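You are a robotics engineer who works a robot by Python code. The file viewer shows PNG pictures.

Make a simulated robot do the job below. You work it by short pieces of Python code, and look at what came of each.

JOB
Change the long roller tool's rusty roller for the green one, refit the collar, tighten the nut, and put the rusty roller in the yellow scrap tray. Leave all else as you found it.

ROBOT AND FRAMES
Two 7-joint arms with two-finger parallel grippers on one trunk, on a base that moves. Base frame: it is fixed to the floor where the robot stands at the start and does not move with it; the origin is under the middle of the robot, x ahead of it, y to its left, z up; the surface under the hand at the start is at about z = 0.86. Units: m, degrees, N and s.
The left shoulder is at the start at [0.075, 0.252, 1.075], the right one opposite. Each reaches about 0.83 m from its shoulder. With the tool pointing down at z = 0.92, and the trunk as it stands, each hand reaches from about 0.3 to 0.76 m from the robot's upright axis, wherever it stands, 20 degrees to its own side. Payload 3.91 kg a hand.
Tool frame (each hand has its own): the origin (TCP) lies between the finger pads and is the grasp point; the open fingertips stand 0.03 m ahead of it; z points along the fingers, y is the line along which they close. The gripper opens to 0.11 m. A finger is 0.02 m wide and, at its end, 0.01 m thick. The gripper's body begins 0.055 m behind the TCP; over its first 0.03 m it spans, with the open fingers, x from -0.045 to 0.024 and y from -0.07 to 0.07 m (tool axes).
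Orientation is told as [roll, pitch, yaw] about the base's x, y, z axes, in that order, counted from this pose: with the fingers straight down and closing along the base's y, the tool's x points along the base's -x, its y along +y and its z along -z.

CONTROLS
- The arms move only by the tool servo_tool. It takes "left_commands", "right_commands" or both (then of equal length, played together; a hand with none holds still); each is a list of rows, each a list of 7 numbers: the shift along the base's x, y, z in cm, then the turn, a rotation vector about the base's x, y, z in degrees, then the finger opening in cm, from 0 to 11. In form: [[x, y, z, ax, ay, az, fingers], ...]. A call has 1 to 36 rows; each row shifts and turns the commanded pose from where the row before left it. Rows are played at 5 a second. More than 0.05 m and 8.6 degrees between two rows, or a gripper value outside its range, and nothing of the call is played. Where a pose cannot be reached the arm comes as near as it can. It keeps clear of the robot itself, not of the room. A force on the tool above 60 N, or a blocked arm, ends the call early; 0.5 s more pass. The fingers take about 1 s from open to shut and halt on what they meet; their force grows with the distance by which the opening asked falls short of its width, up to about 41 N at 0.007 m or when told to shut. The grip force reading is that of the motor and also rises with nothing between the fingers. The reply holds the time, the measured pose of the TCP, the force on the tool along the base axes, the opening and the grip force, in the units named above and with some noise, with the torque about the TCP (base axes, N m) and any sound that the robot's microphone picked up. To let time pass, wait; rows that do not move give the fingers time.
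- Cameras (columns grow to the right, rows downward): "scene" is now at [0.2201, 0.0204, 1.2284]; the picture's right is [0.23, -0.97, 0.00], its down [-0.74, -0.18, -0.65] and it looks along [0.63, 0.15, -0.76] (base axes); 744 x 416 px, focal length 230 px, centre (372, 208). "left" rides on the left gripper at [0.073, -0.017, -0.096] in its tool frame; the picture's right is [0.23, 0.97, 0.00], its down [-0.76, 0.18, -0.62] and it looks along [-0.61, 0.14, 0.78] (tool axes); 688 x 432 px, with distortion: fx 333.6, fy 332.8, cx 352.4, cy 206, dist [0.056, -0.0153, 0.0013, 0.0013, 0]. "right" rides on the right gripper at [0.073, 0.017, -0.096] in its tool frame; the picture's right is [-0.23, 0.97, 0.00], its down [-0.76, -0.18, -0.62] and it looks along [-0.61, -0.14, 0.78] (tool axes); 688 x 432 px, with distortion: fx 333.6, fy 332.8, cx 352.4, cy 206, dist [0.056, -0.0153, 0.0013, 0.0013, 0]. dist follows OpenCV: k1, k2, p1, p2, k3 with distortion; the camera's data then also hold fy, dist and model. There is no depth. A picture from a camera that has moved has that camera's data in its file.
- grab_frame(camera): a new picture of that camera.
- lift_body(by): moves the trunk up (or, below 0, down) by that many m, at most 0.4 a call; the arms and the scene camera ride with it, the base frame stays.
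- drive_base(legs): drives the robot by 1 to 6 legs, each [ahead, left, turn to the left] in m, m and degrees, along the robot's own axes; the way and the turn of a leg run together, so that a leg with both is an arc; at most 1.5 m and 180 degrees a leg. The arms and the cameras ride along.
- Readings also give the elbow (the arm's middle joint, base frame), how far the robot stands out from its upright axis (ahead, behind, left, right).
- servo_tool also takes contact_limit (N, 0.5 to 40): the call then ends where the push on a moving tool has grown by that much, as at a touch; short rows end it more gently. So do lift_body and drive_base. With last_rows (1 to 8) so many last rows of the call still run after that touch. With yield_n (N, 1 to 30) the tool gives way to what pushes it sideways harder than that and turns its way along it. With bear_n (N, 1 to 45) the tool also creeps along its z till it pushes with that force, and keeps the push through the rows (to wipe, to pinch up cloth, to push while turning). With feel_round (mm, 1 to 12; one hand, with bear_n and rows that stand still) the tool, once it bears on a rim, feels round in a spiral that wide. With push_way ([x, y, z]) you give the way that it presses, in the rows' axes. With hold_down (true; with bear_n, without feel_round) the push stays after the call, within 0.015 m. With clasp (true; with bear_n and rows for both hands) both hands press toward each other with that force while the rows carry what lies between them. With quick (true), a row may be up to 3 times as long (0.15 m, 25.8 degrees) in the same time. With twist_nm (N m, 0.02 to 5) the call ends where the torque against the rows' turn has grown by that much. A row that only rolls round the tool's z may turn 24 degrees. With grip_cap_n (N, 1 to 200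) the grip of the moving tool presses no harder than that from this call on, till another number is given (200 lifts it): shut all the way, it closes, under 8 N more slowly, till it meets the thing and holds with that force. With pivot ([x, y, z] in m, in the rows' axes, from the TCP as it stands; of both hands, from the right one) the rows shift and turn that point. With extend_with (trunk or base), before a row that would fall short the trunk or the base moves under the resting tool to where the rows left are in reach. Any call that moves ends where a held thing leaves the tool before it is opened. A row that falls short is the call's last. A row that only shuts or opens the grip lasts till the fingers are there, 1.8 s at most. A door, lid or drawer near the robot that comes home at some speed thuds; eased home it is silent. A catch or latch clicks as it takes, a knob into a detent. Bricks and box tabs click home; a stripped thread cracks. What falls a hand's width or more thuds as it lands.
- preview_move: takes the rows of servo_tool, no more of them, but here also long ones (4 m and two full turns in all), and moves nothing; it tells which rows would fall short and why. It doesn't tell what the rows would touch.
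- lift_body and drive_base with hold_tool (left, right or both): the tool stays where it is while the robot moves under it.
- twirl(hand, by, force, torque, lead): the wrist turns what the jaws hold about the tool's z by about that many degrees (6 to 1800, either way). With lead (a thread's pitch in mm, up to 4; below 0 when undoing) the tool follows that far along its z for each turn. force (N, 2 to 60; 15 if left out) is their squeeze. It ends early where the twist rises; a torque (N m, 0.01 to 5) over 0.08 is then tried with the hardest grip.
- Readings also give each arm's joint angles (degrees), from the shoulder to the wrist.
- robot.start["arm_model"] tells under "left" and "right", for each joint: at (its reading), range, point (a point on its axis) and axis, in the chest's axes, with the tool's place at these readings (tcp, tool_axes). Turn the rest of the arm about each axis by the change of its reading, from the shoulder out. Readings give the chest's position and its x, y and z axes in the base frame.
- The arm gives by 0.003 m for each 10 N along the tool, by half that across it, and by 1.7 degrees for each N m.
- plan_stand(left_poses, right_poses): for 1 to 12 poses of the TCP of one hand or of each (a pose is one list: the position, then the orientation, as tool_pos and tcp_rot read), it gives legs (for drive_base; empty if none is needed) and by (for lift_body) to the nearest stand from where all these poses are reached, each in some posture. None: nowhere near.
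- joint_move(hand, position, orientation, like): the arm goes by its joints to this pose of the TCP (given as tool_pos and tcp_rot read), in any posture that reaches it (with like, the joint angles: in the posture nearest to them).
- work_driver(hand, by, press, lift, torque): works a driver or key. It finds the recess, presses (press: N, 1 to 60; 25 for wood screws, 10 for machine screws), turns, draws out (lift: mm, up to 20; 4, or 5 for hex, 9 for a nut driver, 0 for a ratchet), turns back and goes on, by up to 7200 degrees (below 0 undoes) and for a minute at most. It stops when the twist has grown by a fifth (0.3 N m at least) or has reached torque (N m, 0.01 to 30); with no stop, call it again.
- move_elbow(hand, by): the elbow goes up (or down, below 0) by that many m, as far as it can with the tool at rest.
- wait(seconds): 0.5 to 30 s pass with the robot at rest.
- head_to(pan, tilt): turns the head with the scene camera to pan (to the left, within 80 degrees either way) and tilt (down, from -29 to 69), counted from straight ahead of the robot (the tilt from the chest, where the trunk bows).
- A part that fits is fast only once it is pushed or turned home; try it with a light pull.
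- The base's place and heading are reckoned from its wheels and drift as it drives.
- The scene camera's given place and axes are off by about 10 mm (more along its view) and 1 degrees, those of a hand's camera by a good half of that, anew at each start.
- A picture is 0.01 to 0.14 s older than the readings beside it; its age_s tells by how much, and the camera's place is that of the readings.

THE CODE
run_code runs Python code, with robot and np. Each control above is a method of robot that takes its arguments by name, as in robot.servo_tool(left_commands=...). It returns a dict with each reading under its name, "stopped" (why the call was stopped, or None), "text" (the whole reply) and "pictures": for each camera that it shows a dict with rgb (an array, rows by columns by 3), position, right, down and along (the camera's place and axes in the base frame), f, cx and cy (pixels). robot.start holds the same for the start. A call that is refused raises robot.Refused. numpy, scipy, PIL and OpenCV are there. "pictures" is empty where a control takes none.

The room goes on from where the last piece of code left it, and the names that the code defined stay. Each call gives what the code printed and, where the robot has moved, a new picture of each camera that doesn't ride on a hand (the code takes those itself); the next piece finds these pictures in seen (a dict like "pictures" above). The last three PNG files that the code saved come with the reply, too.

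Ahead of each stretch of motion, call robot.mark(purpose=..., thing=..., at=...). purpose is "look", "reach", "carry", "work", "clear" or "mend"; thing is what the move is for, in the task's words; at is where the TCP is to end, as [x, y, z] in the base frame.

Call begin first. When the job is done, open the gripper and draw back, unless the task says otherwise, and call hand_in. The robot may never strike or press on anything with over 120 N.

Request:
begin()

```text
The code runs in /workdir/runs/start0.
clock: 0.0
left_tool_pos: [0.4884, 0.375, 1.0813]
left_tcp_rot: [0.1, 0.0, -0.1]
left_contact_force: [0.3, 0.6, -0.3]
left_torque: [-0.01, 0.02, -0.01]
left_opening: 0.1101
left_grip_force: 0.0
left_joint angles: [1.4, 128.6, 40.2, 95.8, 122.9, -89.9, 28.7]
left_elbow: [0.2062, 0.4996, 1.2553]
right_tool_pos: [0.4128, -0.126, 1.1058]
right_tcp_rot: [0.0, 0.0, 0.0]
right_contact_force: [0.2, 1.5, -0.2]
right_torque: [0.02, 0.02, -0.03]
right_opening: 0.1097
right_grip_force: 0.0
right_joint angles: [134.5, 30.5, -65.1, 108.6, -67.4, 115.2, -94.3]
right_elbow: [0.3667, -0.3977, 1.1554]
trunk travel left (down, up): [-0.338, 0.176]
robot x, y, heading: [0.0002, -0.001, 0.3]
stands out: [0.538, 0.309, 0.58, 0.469]
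chest position: [0.0574, 0.0003, 1.0853]
chest axes: [[0.8527, 0.0, -0.5223], [0.0, 1.0, 0.0], [0.5223, 0.0, 0.8527]]
head pan, tilt: [13.5, 49.5]
at 0 s; pictures: scene
```

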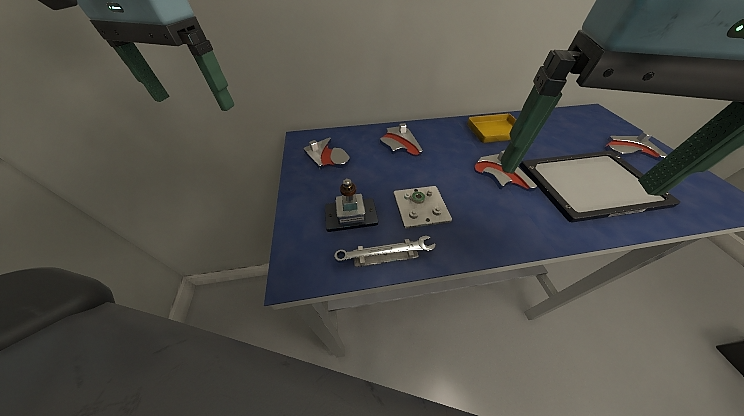

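```python
from PIL import Image
import cv2
print(robot.start.keys())
print(robot.start['text'])
def save(p,name,box=None,s=1):
    im=Image.fromarray(p['rgb'])
    if box: im=im.crop(box)
    if s!=1: im=im.resize((int(im.width*s),int(im.height*s)),Image.BICUBIC)
    im.save(name)
P={}
for c in ['scene','left','right']:
    r=robot.grab_frame(camera=c)
    P[c]=r['pictures'][c]
    print(c,{k:v for k,v in P[c].items() if k!='rgb'})
save(P['scene'],'s.png',(290,100,530,290),5)
save(P['left'],'l.png',s=1.5)
save(P['right'],'r.png',s=1.5)
print(robot.start['arm_model'])
```

```text
dict_keys(['stopped', 'text', 'clock', 'left_tool_pos', 'left_tcp_rot', 'left_contact_force', 'left_torque', 'left_opening', 'left_grip_force', 'left_joint angles', 'left_elbow', 'right_tool_pos', 'right_tcp_rot', 'right_contact_force', 'right_torque', 'right_opening', 'right_grip_force', 'right_joint angles', 'right_elbow', 'trunk travel left (down, up)', 'robot x, y, heading', 'stands out', 'chest position', 'chest axes', 'head pan, tilt', 'pictures', 'arm_model'])
clock: 0.0
left_tool_pos: [0.4884, 0.375, 1.0813]
left_tcp_rot: [0.1, 0.0, -0.1]
left_contact_force: [0.3, 0.6, -0.3]
left_torque: [-0.01, 0.02, -0.01]
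left_opening: 0.1101
left_grip_force: 0.0
left_joint angles: [1.4, 128.6, 40.2, 95.8, 122.9, -89.9, 28.7]
left_elbow: [0.2062, 0.4996, 1.2553]
right_tool_pos: [0.4128, -0.126, 1.1058]
right_tcp_rot: [0.0, 0.0, 0.0]
right_contact_force: [0.2, 1.5, -0.2]
right_torque: [0.02, 0.02, -0.03]
right_opening: 0.1097
right_grip_force: 0.0
right_joint angles: [134.5, 30.5, -65.1, 108.6, -67.4, 115.2, -94.3]
right_elbow: [0.3667, -0.3977, 1.1554]
trunk travel left (down, up): [-0.338, 0.176]
robot x, y, heading: [0.0002, -0.001, 0.3]
stands out: [0.538, 0.309, 0.58, 0.469]
chest position: [0.0574, 0.0003, 1.0853]
chest axes: [[0.8527, 0.0, -0.5223], [0.0, 1.0, 0.0], [0.5223, 0.0, 0.8527]]
head pan, tilt: [13.5, 49.5]
scene {'position': array([0.2201, 0.0204, 1.2284]), 'right': array([ 0.2328, -0.9725,  0.    ]), 'down': array([-0.7391, -0.1769, -0.65  ]), 'along': array([ 0.6321,  0.1513, -0.76  ]), 'f': 230.1, 'cx': 372.0, 'cy': 208.0, 'age_s': 0.037}
left {'position': array([0.415 , 0.3577, 1.177 ]), 'right': array([-2.258e-01,  9.742e-01,  6.000e-04]), 'down': array([0.7617, 0.1761, 0.6235]), 'along': array([ 0.6073,  0.1413, -0.7818]), 'f': 333.6, 'cx': 352.4, 'cy': 206.0, 'fy': 332.8, 'dist': array([ 0.056 , -0.0153,  0.0013,  0.0013,  0.    ]), 'model': 'radial', 'age_s': 0.025}
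right {'position': array([ 0.3418, -0.1108,  1.2021]), 'right': array([ 2.262e-01,  9.741e-01, -5.000e-04]), 'down': array([ 0.7632, -0.1769,  0.6214]), 'along': array([ 0.6052, -0.1408, -0.7835]), 'f': 333.6, 'cx': 352.4, 'cy': 206.0, 'fy': 332.8, 'dist': array([ 0.056 , -0.0153,  0.0013,  0.0013,  0.    ]), 'model': 'radial', 'age_s': 0.035}
{'left': {'at': [1.39, 128.61, 40.24, 95.79, 122.86, -89.95, 28.69], 'range': [[-66.0, 170.0], [-23.0, 147.0], [-147.0, 147.0], [2.0, 144.0], [-164.0, 164.0], [-115.0, 115.0], [-172.0, 172.0]], 'point': [[0.02, 0.182, 0.0], [0.02, 0.252, 0.0], [0.0185, 0.33, 0.0623], [0.0375, 0.4999, 0.2233], [0.1129, 0.4749, 0.2885], [0.2693, 0.3746, 0.3841], [0.298, 0.3746, 0.3372]], 'axis': [[0.0, -1.0, 0.0], [0.9997, 0.0, 0.0242], [0.0151, -0.7814, -0.6239], [0.6602, 0.4764, -0.5806], [-0.7486, 0.4799, -0.4575], [-0.4092, -0.8773, -0.2507], [-0.5224, -0.0001, 0.8527]], 'slides': [False, False, False, False, False, False, False], 'tcp': [0.3685, 0.3746, 0.222], 'tool_axes': [[-0.8527, -0.0001, -0.5224], [-0.0001, 1.0, 0.0], [0.5224, 0.0001, -0.8527]]}, 'right': {'at': [134.49, 30.45, -65.09, 108.57, -67.43, 115.16, -94.27], 'range': [[-66.0, 170.0], [-23.0, 147.0], [-147.0, 147.0], [2.0, 144.0], [-164.0, 164.0], [-115.0, 115.0], [-172.0, 172.0]], 'point': [[0.02, -0.182, 0.0], [0.02, -0.252, 0.0], [0.0814, -0.3026, 0.0603], [0.2257, -0.3972, 0.2197], [0.2273, -0.3154, 0.2819], [0.1928, -0.1269, 0.365], [0.2216, -0.1269, 0.3181]], 'axis': [[0.0, -1.0, 0.0], [0.7008, 0.0, -0.7134], [0.615, -0.5068, 0.6041], [-0.7879, -0.363, 0.4975], [-0.1647, 0.9026, 0.3978], [-0.8504, 0.0743, -0.5209], [0.5223, 0.0001, -0.8528]], 'slides': [False, False, False, False, False, False, False], 'tcp': [0.2921, -0.1269, 0.203], 'tool_axes': [[-0.8528, 0.0, -0.5223], [-0.0001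, 1.0, 0.0], [0.5223, 0.0001, -0.8528]]}}
at 0 s; pictures: s.png, l.png, r.png
```

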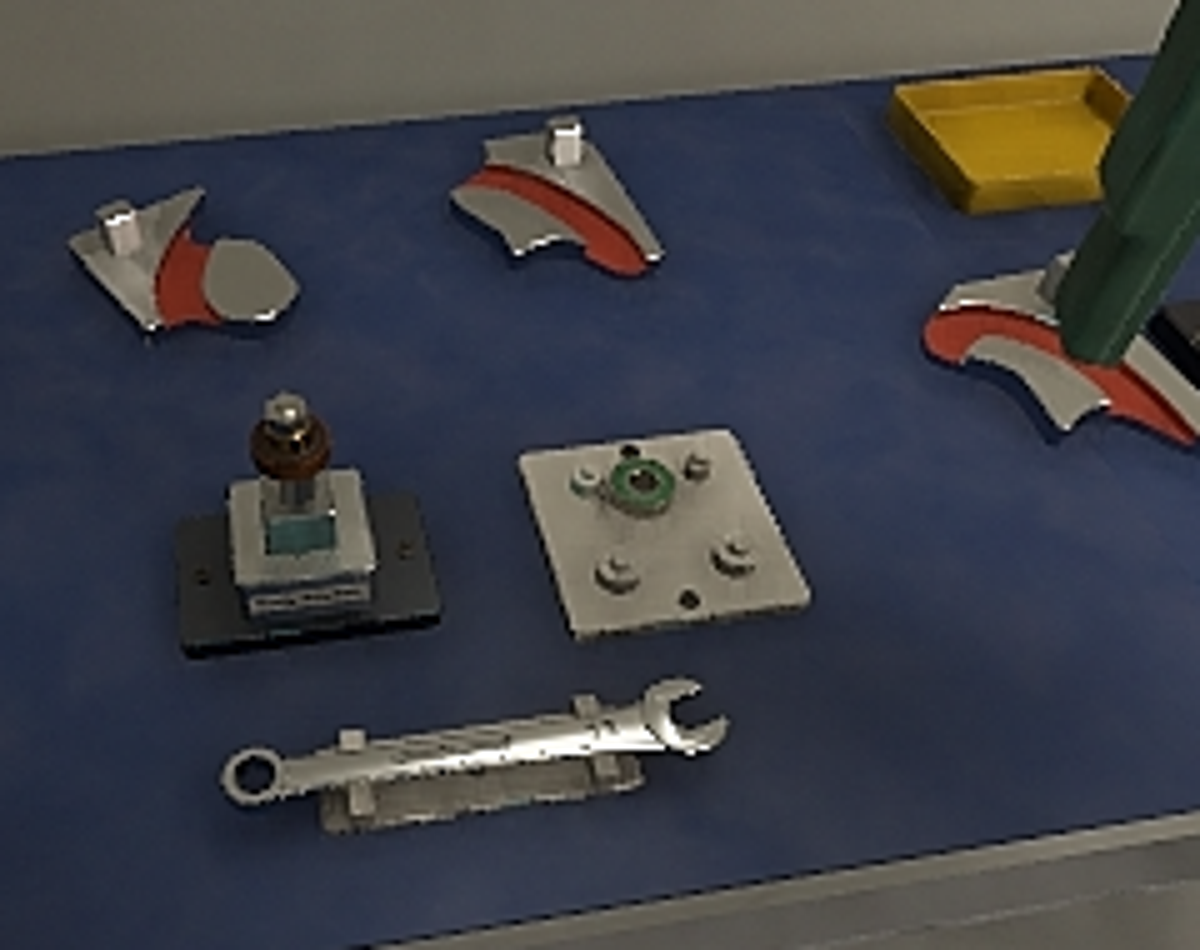

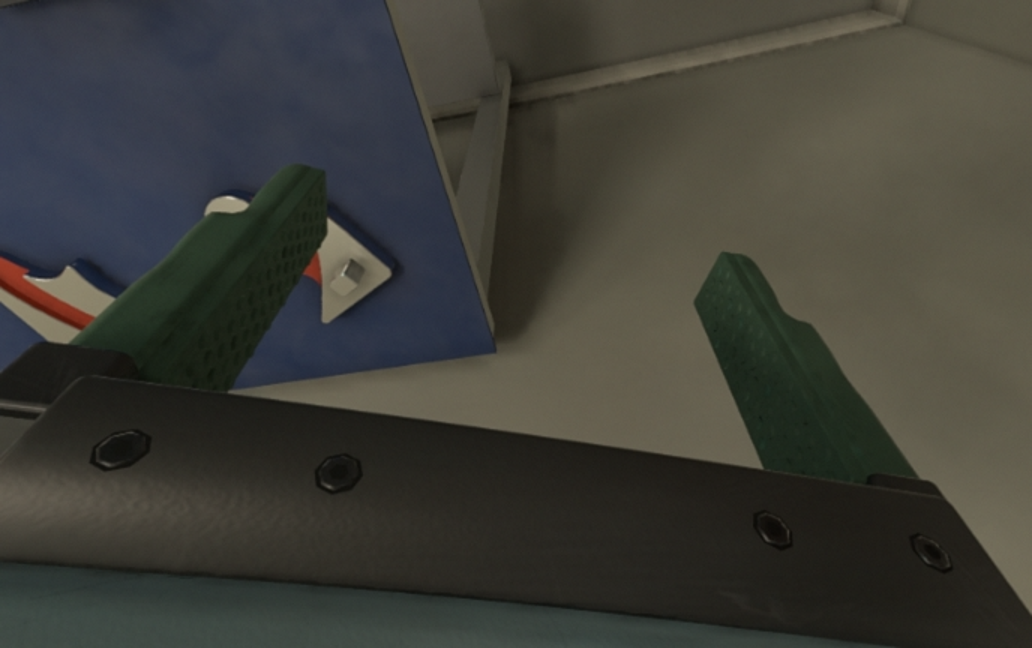

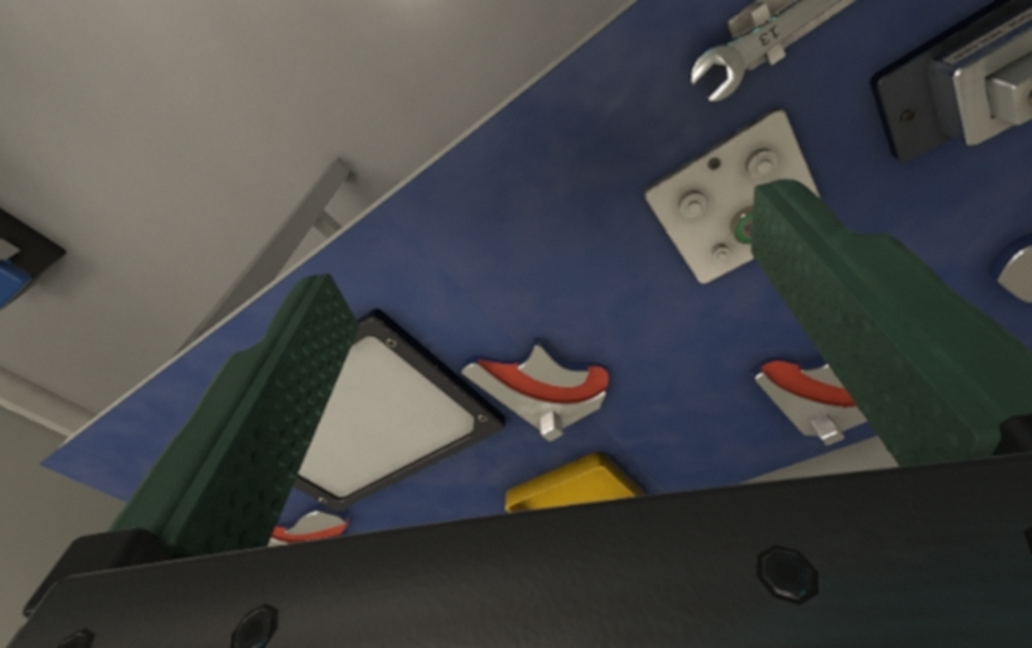

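```python
def ray(p,u,v):
    if 'dist' in p:
        K=np.array([[p['f'],0,p['cx']],[0,p['fy'],p['cy']],[0,0,1]])
        x,y=cv2.undistortPoints(np.array([[[u,v]]],float),K,np.array(p['dist']))[0,0]
    else:
        x,y=(u-p['cx'])/p['f'],(v-p['cy'])/p['f']
    d=np.array(p['along'])+x*np.array(p['right'])+y*np.array(p['down'])
    return np.array(p['position']),d/np.linalg.norm(d)
def onz(p,u,v,z):
    o,d=ray(p,u,v); return o+d*(z-o[2])/d[2]
def proj(p,X):
    X=np.atleast_2d(X)-np.array(p['position'])
    c=np.stack([X@np.array(p['right']),X@np.array(p['down']),X@np.array(p['along'])],1)
    K=np.array([[p['f'],0,p['cx']],[0,p.get('fy',p['f']),p['cy']],[0,0,1]])
    return cv2.projectPoints(c,np.zeros(3),np.zeros(3),K,np.array(p.get('dist',np.zeros(5)),float))[0][:,0]
def tri(*obs):
    A=np.zeros((3,3));b=np.zeros(3);R=[]
    for p,u,v in obs:
        o,d=ray(p,u,v);M=np.eye(3)-np.outer(d,d);A+=M;b+=M@o;R.append((o,M))
    X=np.linalg.solve(A,b)
    return X,[float(np.linalg.norm(M@(X-o))) for o,M in R]
np.set_printoptions(precision=4,suppress=True)
S=P['scene'];R_=P['right']
def sc(u,v): return (290+u/5-.5+.1,100+v/5-.5+.1)
for n,a,b in [('plate c1',(810,598),(646,193)),('plate c2',(731,430),(703,283)),('plate c3',(577,637),(781,110)),('peg1',(735,545),(696,207)),('peg2',(617,566),(767,165)),('hole',(689,599),(714,163)),('base hole',(405,549),(907,116)),('jaw',(728,720),(693,78))]:
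    print(n,tri((S,*sc(*a)),(R_,b[0]/1.5,b[1]/1.5)))
for n,a,z in [('nut top',(286,405),0.96),('roller',(290,440),0.94),('green',(641,480),0.89),('ring',(253,773),0.88),('open',(690,715),0.88),('tray',(1020,140),0.86),('base1',(183,650),0.87),('base2',(440,615),0.87),('base3',(413,491),0.87),('base4',(172,521),0.87)]:
    print(n,onz(S,*sc(*a),z))
for uv in [(265,305),(286,131),(598,104),(743,228)]: print(onz(S,*uv,0.86))
# average frames for less noise
def avg(c,n=6):
    fr=[robot.grab_frame(camera=c)['pictures'][c] for i in range(n)]
    p=dict(fr[-1]); p['rgb']=np.mean([f['rgb'].astype(float) for f in fr],0).round().astype(np.uint8)
    for k in ['position','right','down','along']: p[k]=np.mean([f[k] for f in fr],0)
    return p
S0=avg('scene',8);R0=avg('right',8);L0=avg('left',4)
save(S0,'s.png',(315,165,465,275),8)
save(R0,'r.png',(420,0,688,200),4)
save(S0,'s2.png',None,2)
```

```text
plate c1 (array([ 0.5092, -0.0651,  0.8859]), [0.003516941682999082, 0.003516941682999162])
plate c2 (array([ 0.5927, -0.0301,  0.8876]), [0.0025284668128816687, 0.0025284668128817255])
plate c3 (array([0.4735, 0.0179, 0.884 ]), [0.0024024390641445527, 0.002402439064144735])
peg1 (array([ 0.5231, -0.0348,  0.893 ]), [0.002901552717698221, 0.0029015527176983187])
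peg2 (array([0.5024, 0.0082, 0.8938]), [0.0021191672966112715, 0.0021191672966114697])
hole (array([ 0.498 , -0.0209,  0.8862]), [0.003369000388319996, 0.0033690003883200628])
base hole (array([0.4927, 0.0872, 0.8913]), [0.003299025678413463, 0.0032990256784136795])
jaw (array([ 0.4381, -0.0362,  0.9007]), [0.0037431556505650157, 0.003743155650565069])
nut top [0.4932 0.1301 0.96  ]
roller [0.4964 0.1313 0.94  ]
green [0.5554 0.0051 0.89  ]
ring [0.3968 0.1183 0.88  ]
open [ 0.4546 -0.0244  0.88  ]
tray [ 0.9207 -0.1876  0.86  ]
base1 [0.4455 0.1637 0.87  ]
base2 [0.4844 0.0725 0.87  ]
base3 [0.5461 0.098  0.87  ]
base4 [0.5061 0.1916 0.87  ]
[0.2957 0.2089 0.86  ]
[0.7582 0.4102 0.86  ]
[ 1.1642 -0.5516  0.86  ]
[ 0.6457 -0.6257  0.86  ]
at 0 s; pictures: s.png, r.png, s2.png
```

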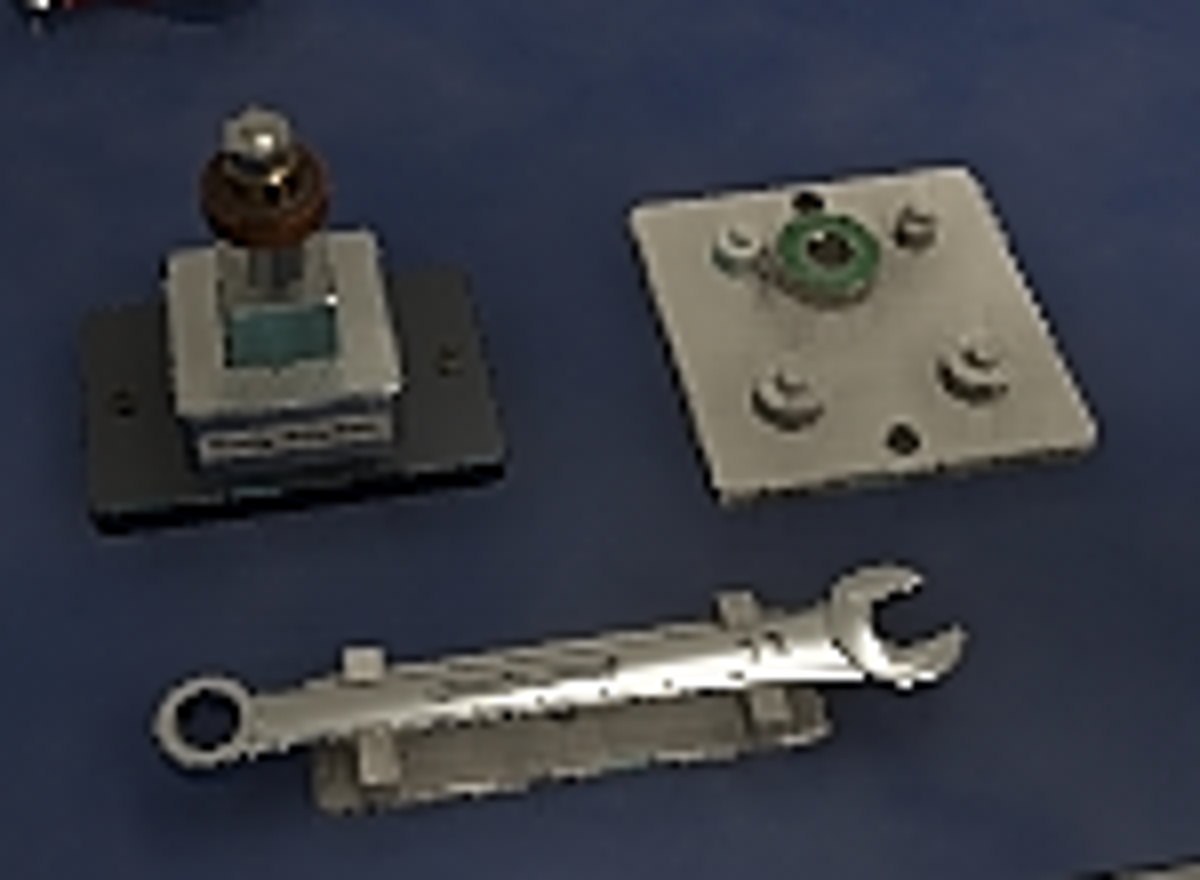

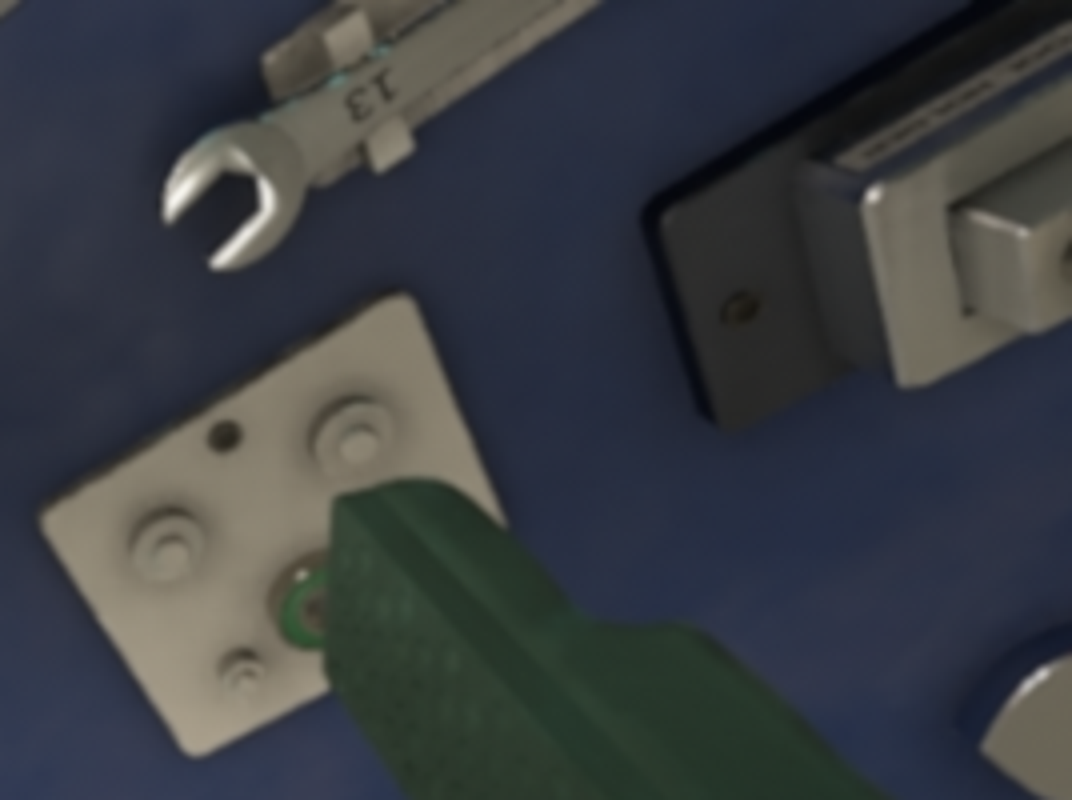

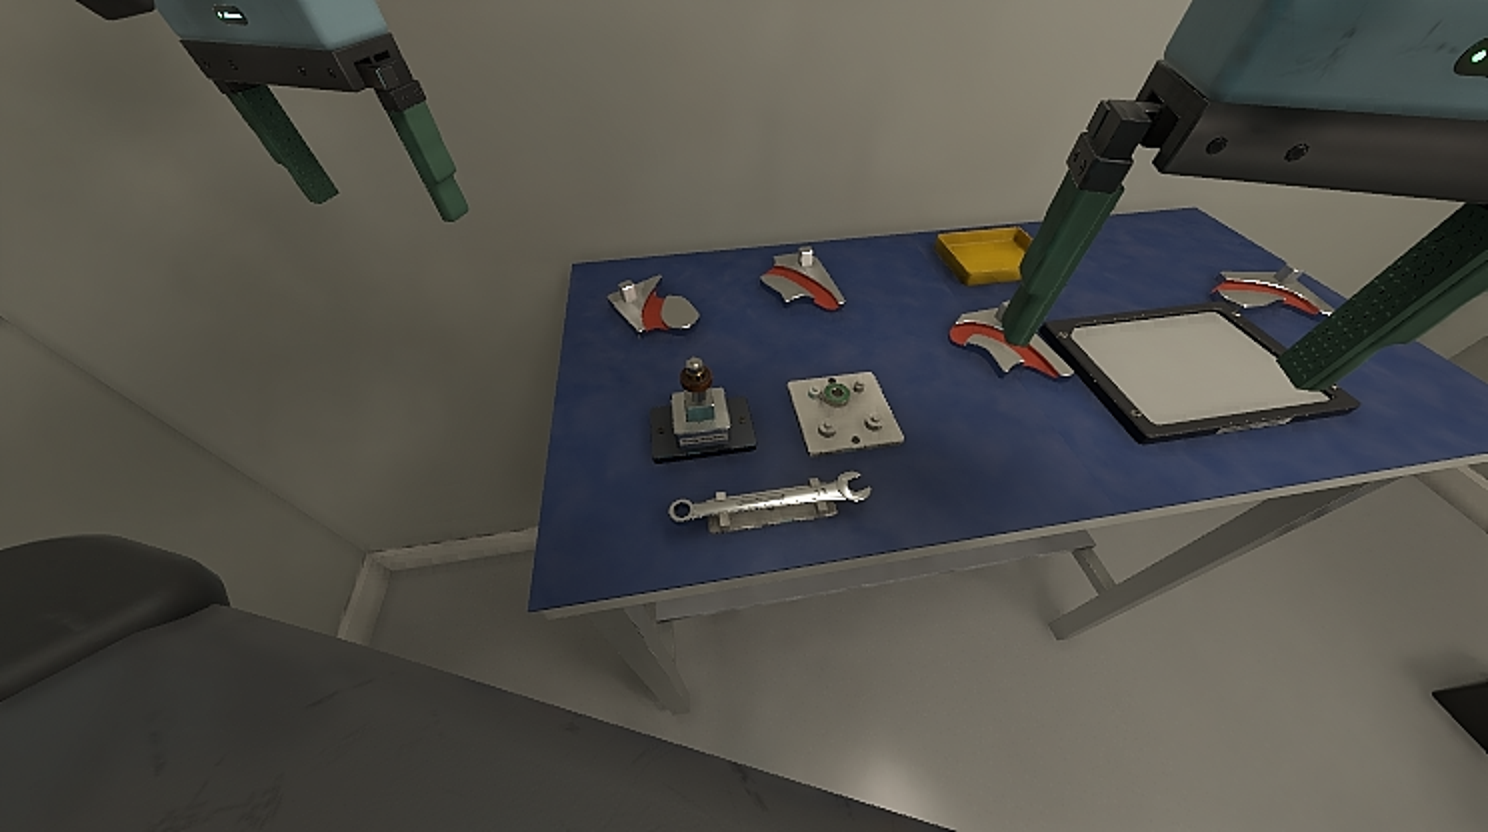

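```python
from scipy.spatial.transform import Rotation as Rot, Slerp
R00=np.diag([-1.,1,-1])
def RM(rpy): return Rot.from_euler('xyz',rpy,degrees=True).as_matrix()@R00
def RPY(M): return Rot.from_matrix(M@R00).as_euler('xyz',degrees=True)
def state(n=1):
    rs=[robot.grab_frame(camera='scene') for i in range(n)]
    return rs
r=robot.grab_frame(camera='right'); print(r.keys()); print(r['text'])
def rows_path(p0,rpy0,o0,wps,v=0.03,w=7.5,ease=True,nmin=2):
    # wps: list of (pos,rpy,open_m); smooth path through them
    ps=[np.array(p0,float)]+[np.array(a[0],float) for a in wps]
    es=[np.array(rpy0,float)]+[np.array(a[1],float) for a in wps]
    os_=[o0]+[a[2] for a in wps]
    L=[max(np.linalg.norm(ps[i+1]-ps[i])/v,np.linalg.norm(es[i+1]-es[i])/w,1e-3) for i in range(len(wps))]
    T=np.r_[0,np.cumsum(L)]
    n=max(int(np.ceil(T[-1]))+(2 if ease else 0),nmin)
    wt=np.ones(n)
    if ease and n>=4: wt[0]=wt[-1]=0.35; wt[1]=wt[-2]=0.75
    s=np.r_[0,np.cumsum(wt)]/wt.sum()*T[-1]
    Pp=np.stack([np.interp(s,T,[p[k] for p in ps]) for k in range(3)],1)
    E=np.stack([np.interp(s,T,[e[k] for e in es]) for k in range(3)],1)
    O=np.interp(s,T,os_)
    rows=[]
    for i in range(n):
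        dR=Rot.from_matrix(RM(E[i+1])@RM(E[i]).T).as_rotvec(degrees=True)
        rows.append([*map(float,(Pp[i+1]-Pp[i])*100),*map(float,dR),float(np.clip(O[i+1]*100,0,11))])
    return rows
st=robot.start
rr=rows_path(st['right_tool_pos'],st['right_tcp_rot'],0.11,[((0.425,0.04,1.02),(0,0,113),0.05),((0.425,0.04,0.905),(0,0,113),0.04),((0.425,0.04,1.0),(0,0,113),0.04),((0.52,0.055,1.0),(0,0,113),0.04)],v=0.045,w=8)
print(len(rr)); print(robot.preview_move(right_commands=rr)['text'])
lr=rows_path(st['left_tool_pos'],st['left_tcp_rot'],0.11,[((0.49,0.13,1.05),(0,0,-40),0.05),((0.49,0.13,0.98),(0,0,-40),0.04),((0.49,0.13,1.02),(0,0,-40),0.04),((0.6,-0.02,0.95),(0,0,-40),0.04),((0.6,-0.02,0.9),(0,0,-40),0.04)],v=0.045,w=8)
print(len(lr)); print(robot.preview_move(left_commands=lr)['text'])
```

```text
dict_keys(['stopped', 'text', 'taken', 'pictures'])
taken
23
right hand would fall short: row 12, 13, 14, 15, 16, 18, 21, 22, 23 (row 12: joint 6, 7 at its end (1 is at the shoulder); short by 0.003 m and 2.0 degrees; another posture of the arm reaches the last pose; with extend_with the robot looks for a place from which the rows are in reach)
16
left hand would fall short: row 7, 10, 11, 12, 13, 14 (row 7: joint 2 at its end (1 is at the shoulder); short by 0.011 m and 2.0 degrees; another posture of the arm reaches the last pose; with extend_with the robot looks for a place from which the rows are in reach)
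at 0 s; pictures: scene
```

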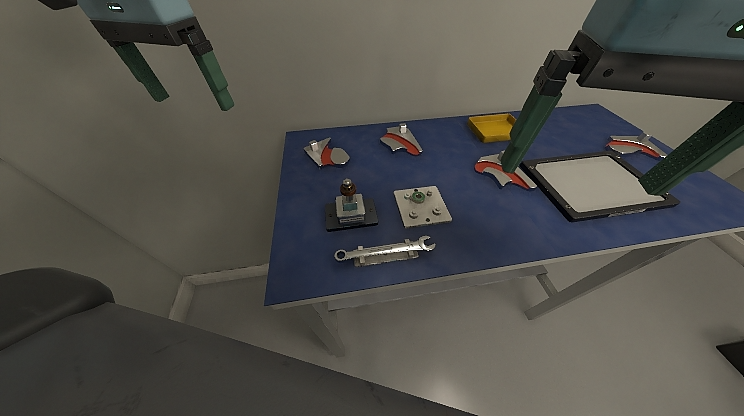

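```python
from scipy.optimize import least_squares
AM=st['arm_model']
CH={'p':np.array(st['chest position']),'A':np.array(st['chest axes']).T}
def rotm(a,t):
    K=np.array([[0,-a[2],a[1]],[a[2],0,-a[0]],[-a[1],a[0],0]]); return np.eye(3)+np.sin(t)*K+(1-np.cos(t))*K@K
def fk(h,q,ch=None,pts=False):
    ch=ch or CH; m=AM[h]; R=np.eye(3); t=np.zeros(3); PP=[]
    for i in range(7):
        a=np.array(m['axis'][i]);a=a/np.linalg.norm(a); p=np.array(m['point'][i])
        PP.append(ch['p']+ch['A']@(R@p+t))
        Ri=rotm(a,np.radians(q[i]-m['at'][i])); t=R@(p-Ri@p)+t; R=R@Ri
    pos=ch['p']+ch['A']@(R@np.array(m['tcp'])+t); M=ch['A']@R@np.array(m['tool_axes']).T
    return (pos,M,PP) if pts else (pos,M)
for h in ['left','right']:
    p,M,PP=fk(h,st[h+'_joint angles'],pts=True); print(p,RPY(M)); print(np.array(PP))
def margin(h,q):
    rg=np.array(AM[h]['range']); return np.minimum(q-rg[:,0],rg[:,1]-q)
def ik(h,pos,rpy,q0,ch=None,wc=0.02):
    rg=np.array(AM[h]['range']); Mt=RM(rpy)
    def f(q):
        p,M=fk(h,q,ch)
        return np.r_[(p-pos)*100,Rot.from_matrix(M@Mt.T).as_rotvec()*30,wc*np.exp(-margin(h,q)/20)*10]
    s=least_squares(f,np.clip(q0,rg[:,0]+.1,rg[:,1]-.1),bounds=(rg[:,0],rg[:,1]),max_nfev=80)
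    return s.x,np.linalg.norm(s.fun[:6])
def allik(h,pos,rpy,ch=None,n=20):
    rg=np.array(AM[h]['range']); out=[]; rs=np.random.RandomState(0)
    for i in range(n):
        q,e=ik(h,np.array(pos),rpy,rs.uniform(rg[:,0],rg[:,1]),ch)
        if e<0.05 and not any(np.abs(q-o).max()<25 for o in out): out.append(q)
    for q in out: print('   ',q.round(0),'margin',margin(h,q).min().round(0),'elbow',fk(h,q,ch,True)[2][3].round(2))
import time;t0=time.time()
for h,pos,rpy in [('right',(0.425,0.04,0.905),(0,0,113)),('right',(0.52,0.055,0.99),(0,0,113)),('right',(0.49,0.13,0.99),(0,0,60)),('left',(0.49,0.13,0.99),(0,0,-40)),('left',(0.56,0.0,0.91),(0,0,-40)),('left',(0.425,0.04,0.905),(0,0,-67))]:
    print(h,pos,rpy); allik(h,pos,rpy,n=12)
print(time.time()-t0)
```

```text
[0.4876 0.3749 1.082 ] [-0.0483 -0.0035  0.0336]
[[0.0745 0.1823 1.0749]
 [0.0745 0.2523 1.0749]
 [0.1057 0.3303 1.1288]
 [0.206  0.5002 1.2561]
 [0.3043 0.4753 1.2723]
 [0.4876 0.375  1.272 ]
 [0.4876 0.375  1.217 ]]
[ 0.4124 -0.127   1.1058] [-0.043   0.0173  0.0196]
[[ 0.0745 -0.1817  1.0749]
 [ 0.0745 -0.2517  1.0749]
 [ 0.1583 -0.3024  1.0942]
 [ 0.3645 -0.3972  1.1548]
 [ 0.3983 -0.3154  1.207 ]
 [ 0.4124 -0.1269  1.2958]
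 [ 0.4124 -0.1269  1.2408]]
right (0.425, 0.04, 0.905) (0, 0, 113)
    [ 140.    6. -106.  100.  -73.   73.  156.] margin 16.0 elbow [ 0.39 -0.26  1.18]
    [132.   7. -98. 100. 100. -82. -22.] margin 30.0 elbow [ 0.4  -0.27  1.13]
right (0.52, 0.055, 0.99) (0, 0, 113)
    [141.   1. -99.  73. -69.  88. 137.] margin 24.0 elbow [ 0.39 -0.23  1.18]
    [140.   1. -97.  73. 109. -89. -42.] margin 24.0 elbow [ 0.39 -0.23  1.18]
right (0.49, 0.13, 0.99) (0, 0, 60)
    [ 135.  -11.  -89.   64.  -78.   94. -164.] margin 8.0 elbow [ 0.39 -0.16  1.15]
    [139. -11. -95.  64. 109. -90.  15.] margin 12.0 elbow [ 0.38 -0.16  1.17]
left (0.49, 0.13, 0.99) (0, 0, -40)
    [-42. 147.  87. 103. 105. -93.  30.] margin 0.0 elbow [0.36 0.41 1.16]
    [ 140.   33.  -95.  103.  -74.   91. -150.] margin 22.0 elbow [0.36 0.41 1.16]
    [ -42.  147.   87.  103.  -75.   93. -150.] margin 0.0 elbow [0.36 0.41 1.16]
left (0.56, 0.0, 0.91) (0, 0, -40)
    [ 129.    8.  -97.   74.  -81.   86. -154.] margin 18.0 elbow [0.41 0.27 1.11]
    [ 131.    7. -101.   74.  102.  -84.   25.] margin 30.0 elbow [0.4  0.27 1.13]
left (0.425, 0.04, 0.905) (0, 0, -67)
    [ 130.   21.  -95.  112.  -84.   85. -158.] margin 14.0 elbow [0.39 0.35 1.12]
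3.324146032333374
at 0 s; pictures: none, as the robot has not moved
```

```python
last={'r':st}
LOG=[]
def upd(r,show=True,hands=('left','right')):
    last['r']=r
    if 'chest position' in r:
        CH['p']=np.array(r['chest position']);CH['A']=np.array(r['chest axes']).T
    if show: print(r['text'])
    return r
SH={}
def shot(name,c,n=5):
    p=avg(c,n); r=last['r']
    for h in ['left','right']:
        p[h+'_pos']=np.array(r[h+'_tool_pos']);p[h+'_rpy']=np.array(r[h+'_tcp_rot']);p[h+'_open']=r[h+'_opening']
    p['cam']=c; SH[name]=p; return p
for nm,c in [('S0','scene'),('L0','left'),('R0','right')]: shot(nm,c)
ql,e=ik('left',np.array([0.46,0.21,1.04]),(0,0,-60),np.array([140,40,-95,103,105,-93,30.]));print(ql,e)
qr,e=ik('right',np.array([0.425,0.025,1.0]),(0,0,113),np.array([135,10,-90,100,105,-95,-22.]));print(qr,e)
robot.mark(purpose='reach',thing='spanner',at=[0.425,0.025,1.0])
try:
    upd(robot.joint_move(hand='right',position=[0.425,0.025,1.0],orientation=[0,0,113],like=[float(x) for x in qr]))
    save(shot('R1','right'),'r.png',s=2)
except robot.Refused as ex: print('refused',ex)
```

```text
[147.337   46.0635 -94.9603 109.7492 111.5169 -96.8317   4.2017] 0.0007045898386716029
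[141.7467  10.2301 -92.234   99.1155 109.9094 -88.3106 -24.8207] 0.00038748825011804706
clock: 5.8
left_tool_pos: [0.4885, 0.375, 1.0812]
left_tcp_rot: [0.1, 0.0, -0.1]
left_contact_force: [0.3, -0.4, -0.1]
left_torque: [0.0, -0.04, -0.02]
left_opening: 0.1101
left_grip_force: 0.0
left_joint angles: [1.5, 128.8, 39.9, 95.8, 123.0, -89.7, 28.6]
left_elbow: [0.2048, 0.5007, 1.2554]
right_tool_pos: [0.425, 0.0251, 0.9995]
right_tcp_rot: [-0.2, -0.1, 113.1]
right_contact_force: [0.4, -0.6, -0.2]
right_torque: [-0.01, -0.01, 0.02]
right_opening: 0.1097
right_grip_force: 0.0
right_joint angles: [138.8, 10.4, -89.1, 99.4, 107.3, -91.0, -23.8]
right_elbow: [0.393, -0.2822, 1.1744]
trunk travel left (down, up): [-0.338, 0.176]
robot x, y, heading: [0.0002, -0.001, 0.3]
stands out: [0.538, 0.309, 0.579, 0.333]
chest position: [0.0573, 0.0003, 1.0858]
chest axes: [[0.853, 0.0, -0.5219], [0.0, 1.0, 0.0], [0.5219, 0.0, 0.853]]
head pan, tilt: [13.5, 49.5]
at 6 s; pictures: scene, r.png
```

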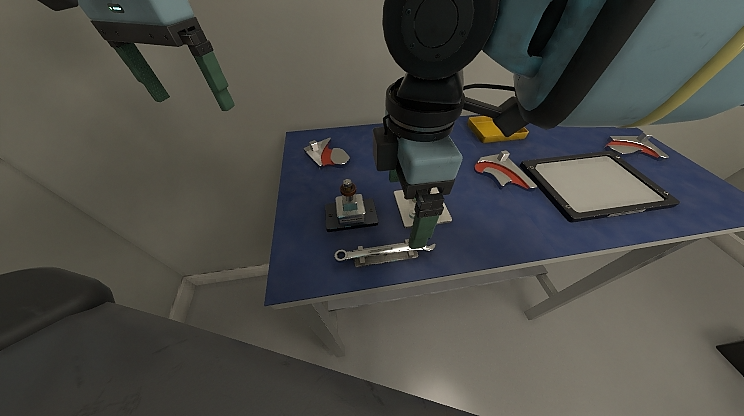

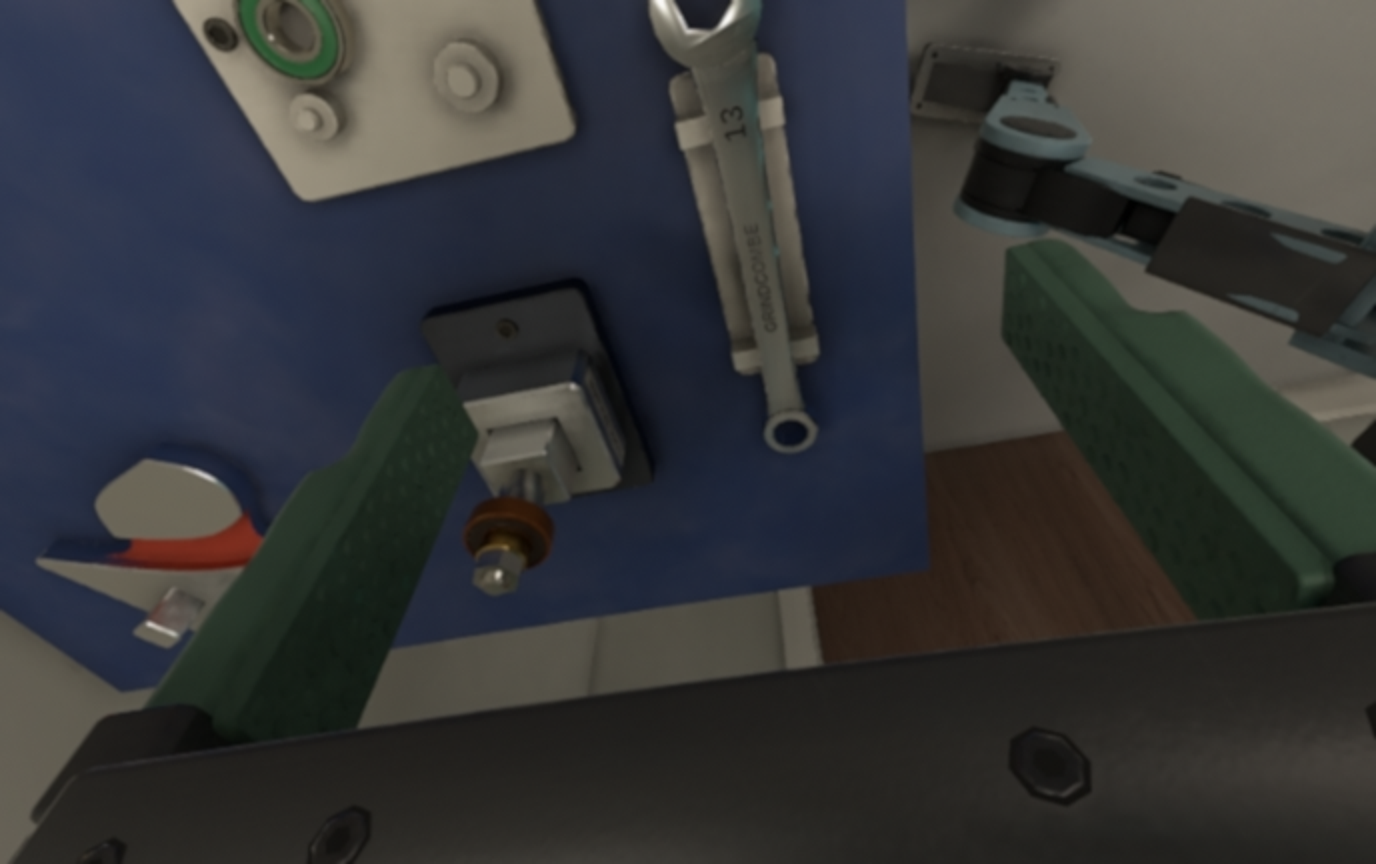

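```python
robot.mark(purpose='reach',thing='nut',at=[0.465,0.215,1.035])
try:
    upd(robot.joint_move(hand='left',position=[0.465,0.215,1.035],orientation=[0,0,-65],like=[float(x) for x in ql]))
    save(shot('L1','left'),'l.png',s=2)
except robot.Refused as ex: print('refused',ex)
save(SH['R1'],'r.png',(200,190,320,310),8)
```

```text
clock: 11.7
left_tool_pos: [0.4642, 0.2154, 1.0348]
left_tcp_rot: [0.0, 0.1, -65.0]
left_contact_force: [-0.4, -0.1, -0.5]
left_torque: [0.0, -0.01, -0.02]
left_opening: 0.1101
left_grip_force: 0.0
left_joint angles: [143.2, 46.7, -90.8, 109.3, 109.1, -99.3, -1.2]
left_elbow: [0.3068, 0.4734, 1.1671]
right_tool_pos: [0.425, 0.0253, 0.9997]
right_tcp_rot: [-0.4, -0.1, 113.2]
right_contact_force: [0.5, -0.8, 0.1]
right_torque: [-0.02, -0.02, 0.02]
right_opening: 0.1097
right_grip_force: 0.1
right_joint angles: [139.0, 10.4, -89.1, 99.4, 107.4, -90.9, -23.8]
right_elbow: [0.393, -0.2822, 1.1744]
trunk travel left (down, up): [-0.338, 0.176]
robot x, y, heading: [0.0002, -0.001, 0.3]
stands out: [0.533, 0.309, 0.539, 0.333]
chest position: [0.0573, 0.0003, 1.0851]
chest axes: [[0.8527, 0.0, -0.5224], [0.0, 1.0, 0.0], [0.5224, 0.0, 0.8527]]
head pan, tilt: [13.5, 49.5]
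at 12 s; pictures: scene, l.png, r.png
```

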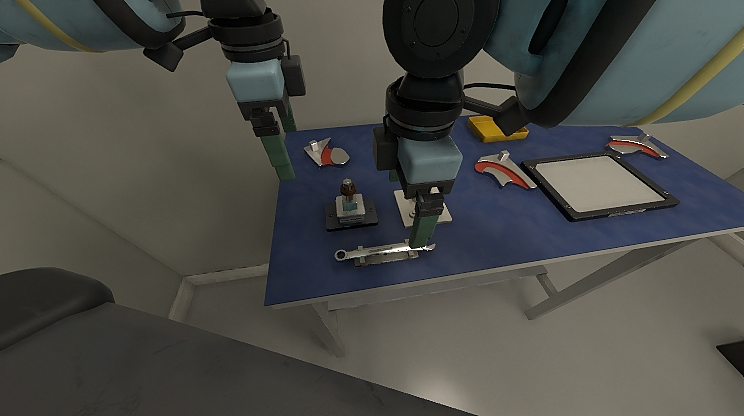

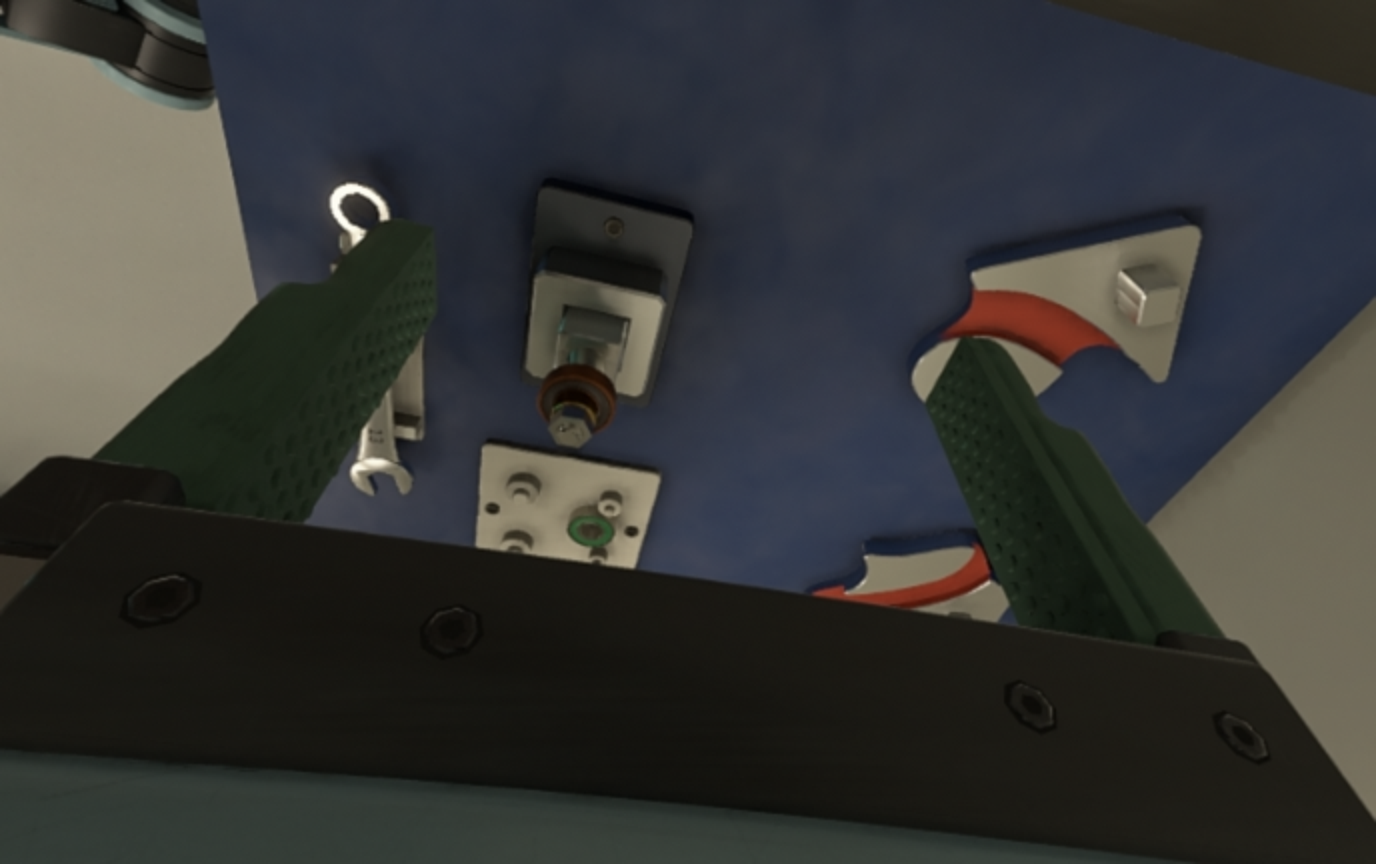

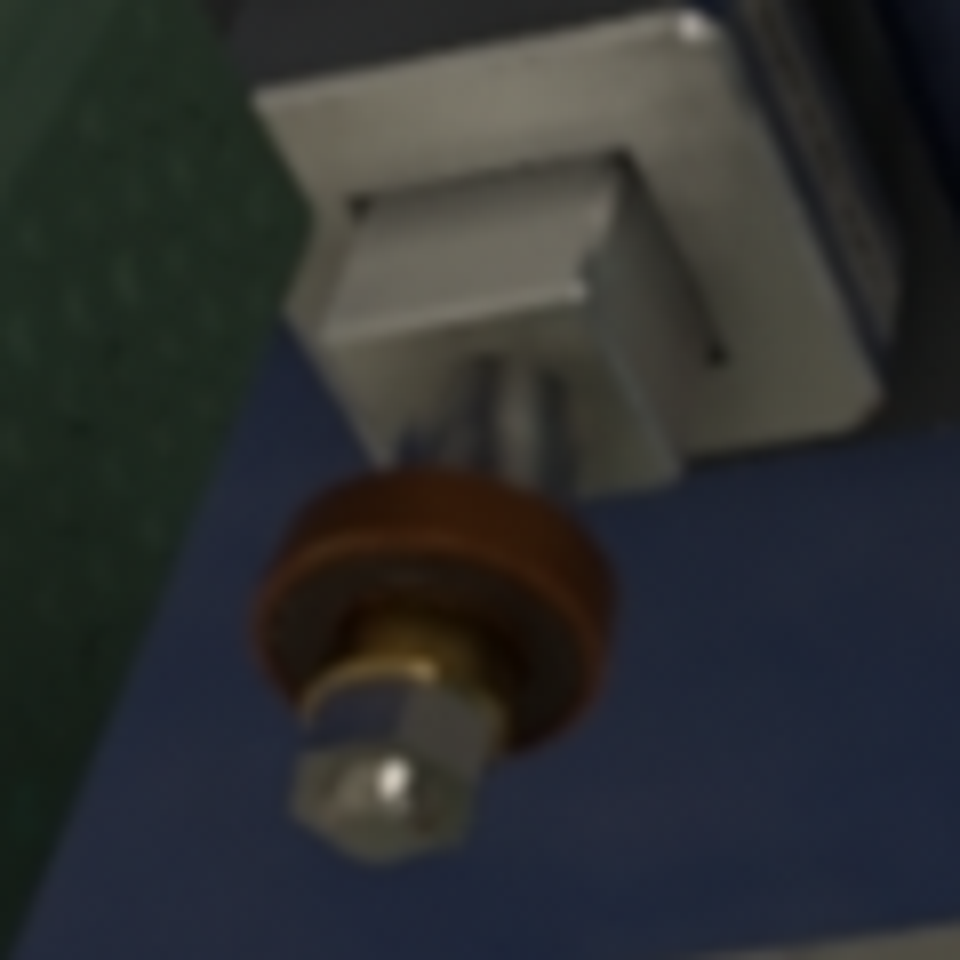

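```python
from PIL import ImageDraw
def zoom(p,cx,cy,hw,s,gamma=0.75,marks=(),lines=(),hh=None,tick=10):
    hh=hh or hw
    x0,y0=int(round(cx-hw)),int(round(cy-hh))
    a=(255*(p['rgb']/255.)**gamma).astype(np.uint8)
    im=Image.fromarray(a).crop((x0,y0,x0+2*hw,y0+2*hh)).resize((2*hw*s,2*hh*s),Image.BICUBIC)
    d=ImageDraw.Draw(im)
    T=lambda u,v:((u-x0+.5)*s,(v-y0+.5)*s)
    for u in range((x0//tick+1)*tick,x0+2*hw,tick):
        X=T(u,0)[0]; d.line([X,0,X,6],fill='yellow'); d.text((X-8,7),str(u),fill='yellow')
    for v in range((y0//tick+1)*tick,y0+2*hh,tick):
        Y=T(0,v)[1]; d.line([0,Y,6,Y],fill='yellow'); d.text((8,Y-5),str(v),fill='yellow')
    for m in marks:
        X,Y=T(*m); d.line([X-4,Y,X+4,Y],fill='red'); d.line([X,Y-4,X,Y+4],fill='red')
    for l in lines:
        d.line([T(*q) for q in l],fill=(0,255,255),width=1)
    return im
def montage(ims,name,cols=4):
    w=max(i.width for i in ims);h=max(i.height for i in ims);rows=(len(ims)+cols-1)//cols
    M=Image.new('RGB',(cols*w,rows*h))
    for k,i in enumerate(ims): M.paste(i,((k%cols)*w,(k//cols)*h))
    M.save(name)
shot('S1','scene');shot('R1b','right')
OB={
'ring':{'S0':(340.6,254.2),'R1':(395,215.2),'L1':(179.7,104.7)},
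'bholeR':{'S0':(370.7,209.4),'R0':(604.7,76.7),'R1':(253.5,164)},
'bholeL':{'S0':(330,215),'L1':(307,113.5)},
'pholeN':{'S0':(427.4,219.4),'R0':(475.7,108.7),'L1':(245.7,253.7)},
'pholeF':{'S0':(415.4,189.9),'R1':(110,17),'L1':(315.5,265.3)},
'pegA':{'S0':(413.2,212),'R0':(509.7,111.3),'R1':(230.3,40),'L1':(260.3,248)},
'pegB':{'S0':(437,208.6),'R0':(462.3,137.5)},
'pegC':{'S0':(407,194),'R1':(153.5,60.5),'L1':(304.3,255)},
'stud':{'S0':(347,181.3),'R1':(247.3,290),'L1':(284.7,215.5)},
'tc1':{'S0':(264.7,305),'R1':(464,285)},
'tc2':{'S0':(286,131.7),'L0':(330,234),'R1':(61,345)},
'knob':{'S0':(313.3,142),'L0':(229,188),'L1':(580.5,153),'R1':(79,316)},
'tip1':{'S0':(330.3,137.5),'L0':(216,215),'L1':(580,190.5),'R1':(18.5,280.5)},
'pc3':{'S0':(404.5,226.3),'R0':(521,72.5),'R1':(288,68),'L1':(241,221.7)},
'pc4':{'S0':(393.3,190.7),'R1':(151,100.5),'L1':(330.5,236.5)},
}
def showobs(OB,keys,name,cols=6,hw=14,s=8):
    ims=[]
    for k in keys:
        for sh,uv in OB[k].items():
            im=zoom(SH[sh],*uv,hw,s,marks=[uv],tick=5); ImageDraw.Draw(im).text((60,im.height-14),f'{k} {sh} {uv[0]:.1f},{uv[1]:.1f}',fill='white'); ims.append(im)
    montage(ims,name,cols)
ks=list(OB)
showobs(OB,ks[:8],'a.png');showobs(OB,ks[8:],'b.png')
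zoom(SH['L1'],290,190,45,10).save('c.png')
```

```text
at 12 s; pictures: a.png, b.png, c.png
```

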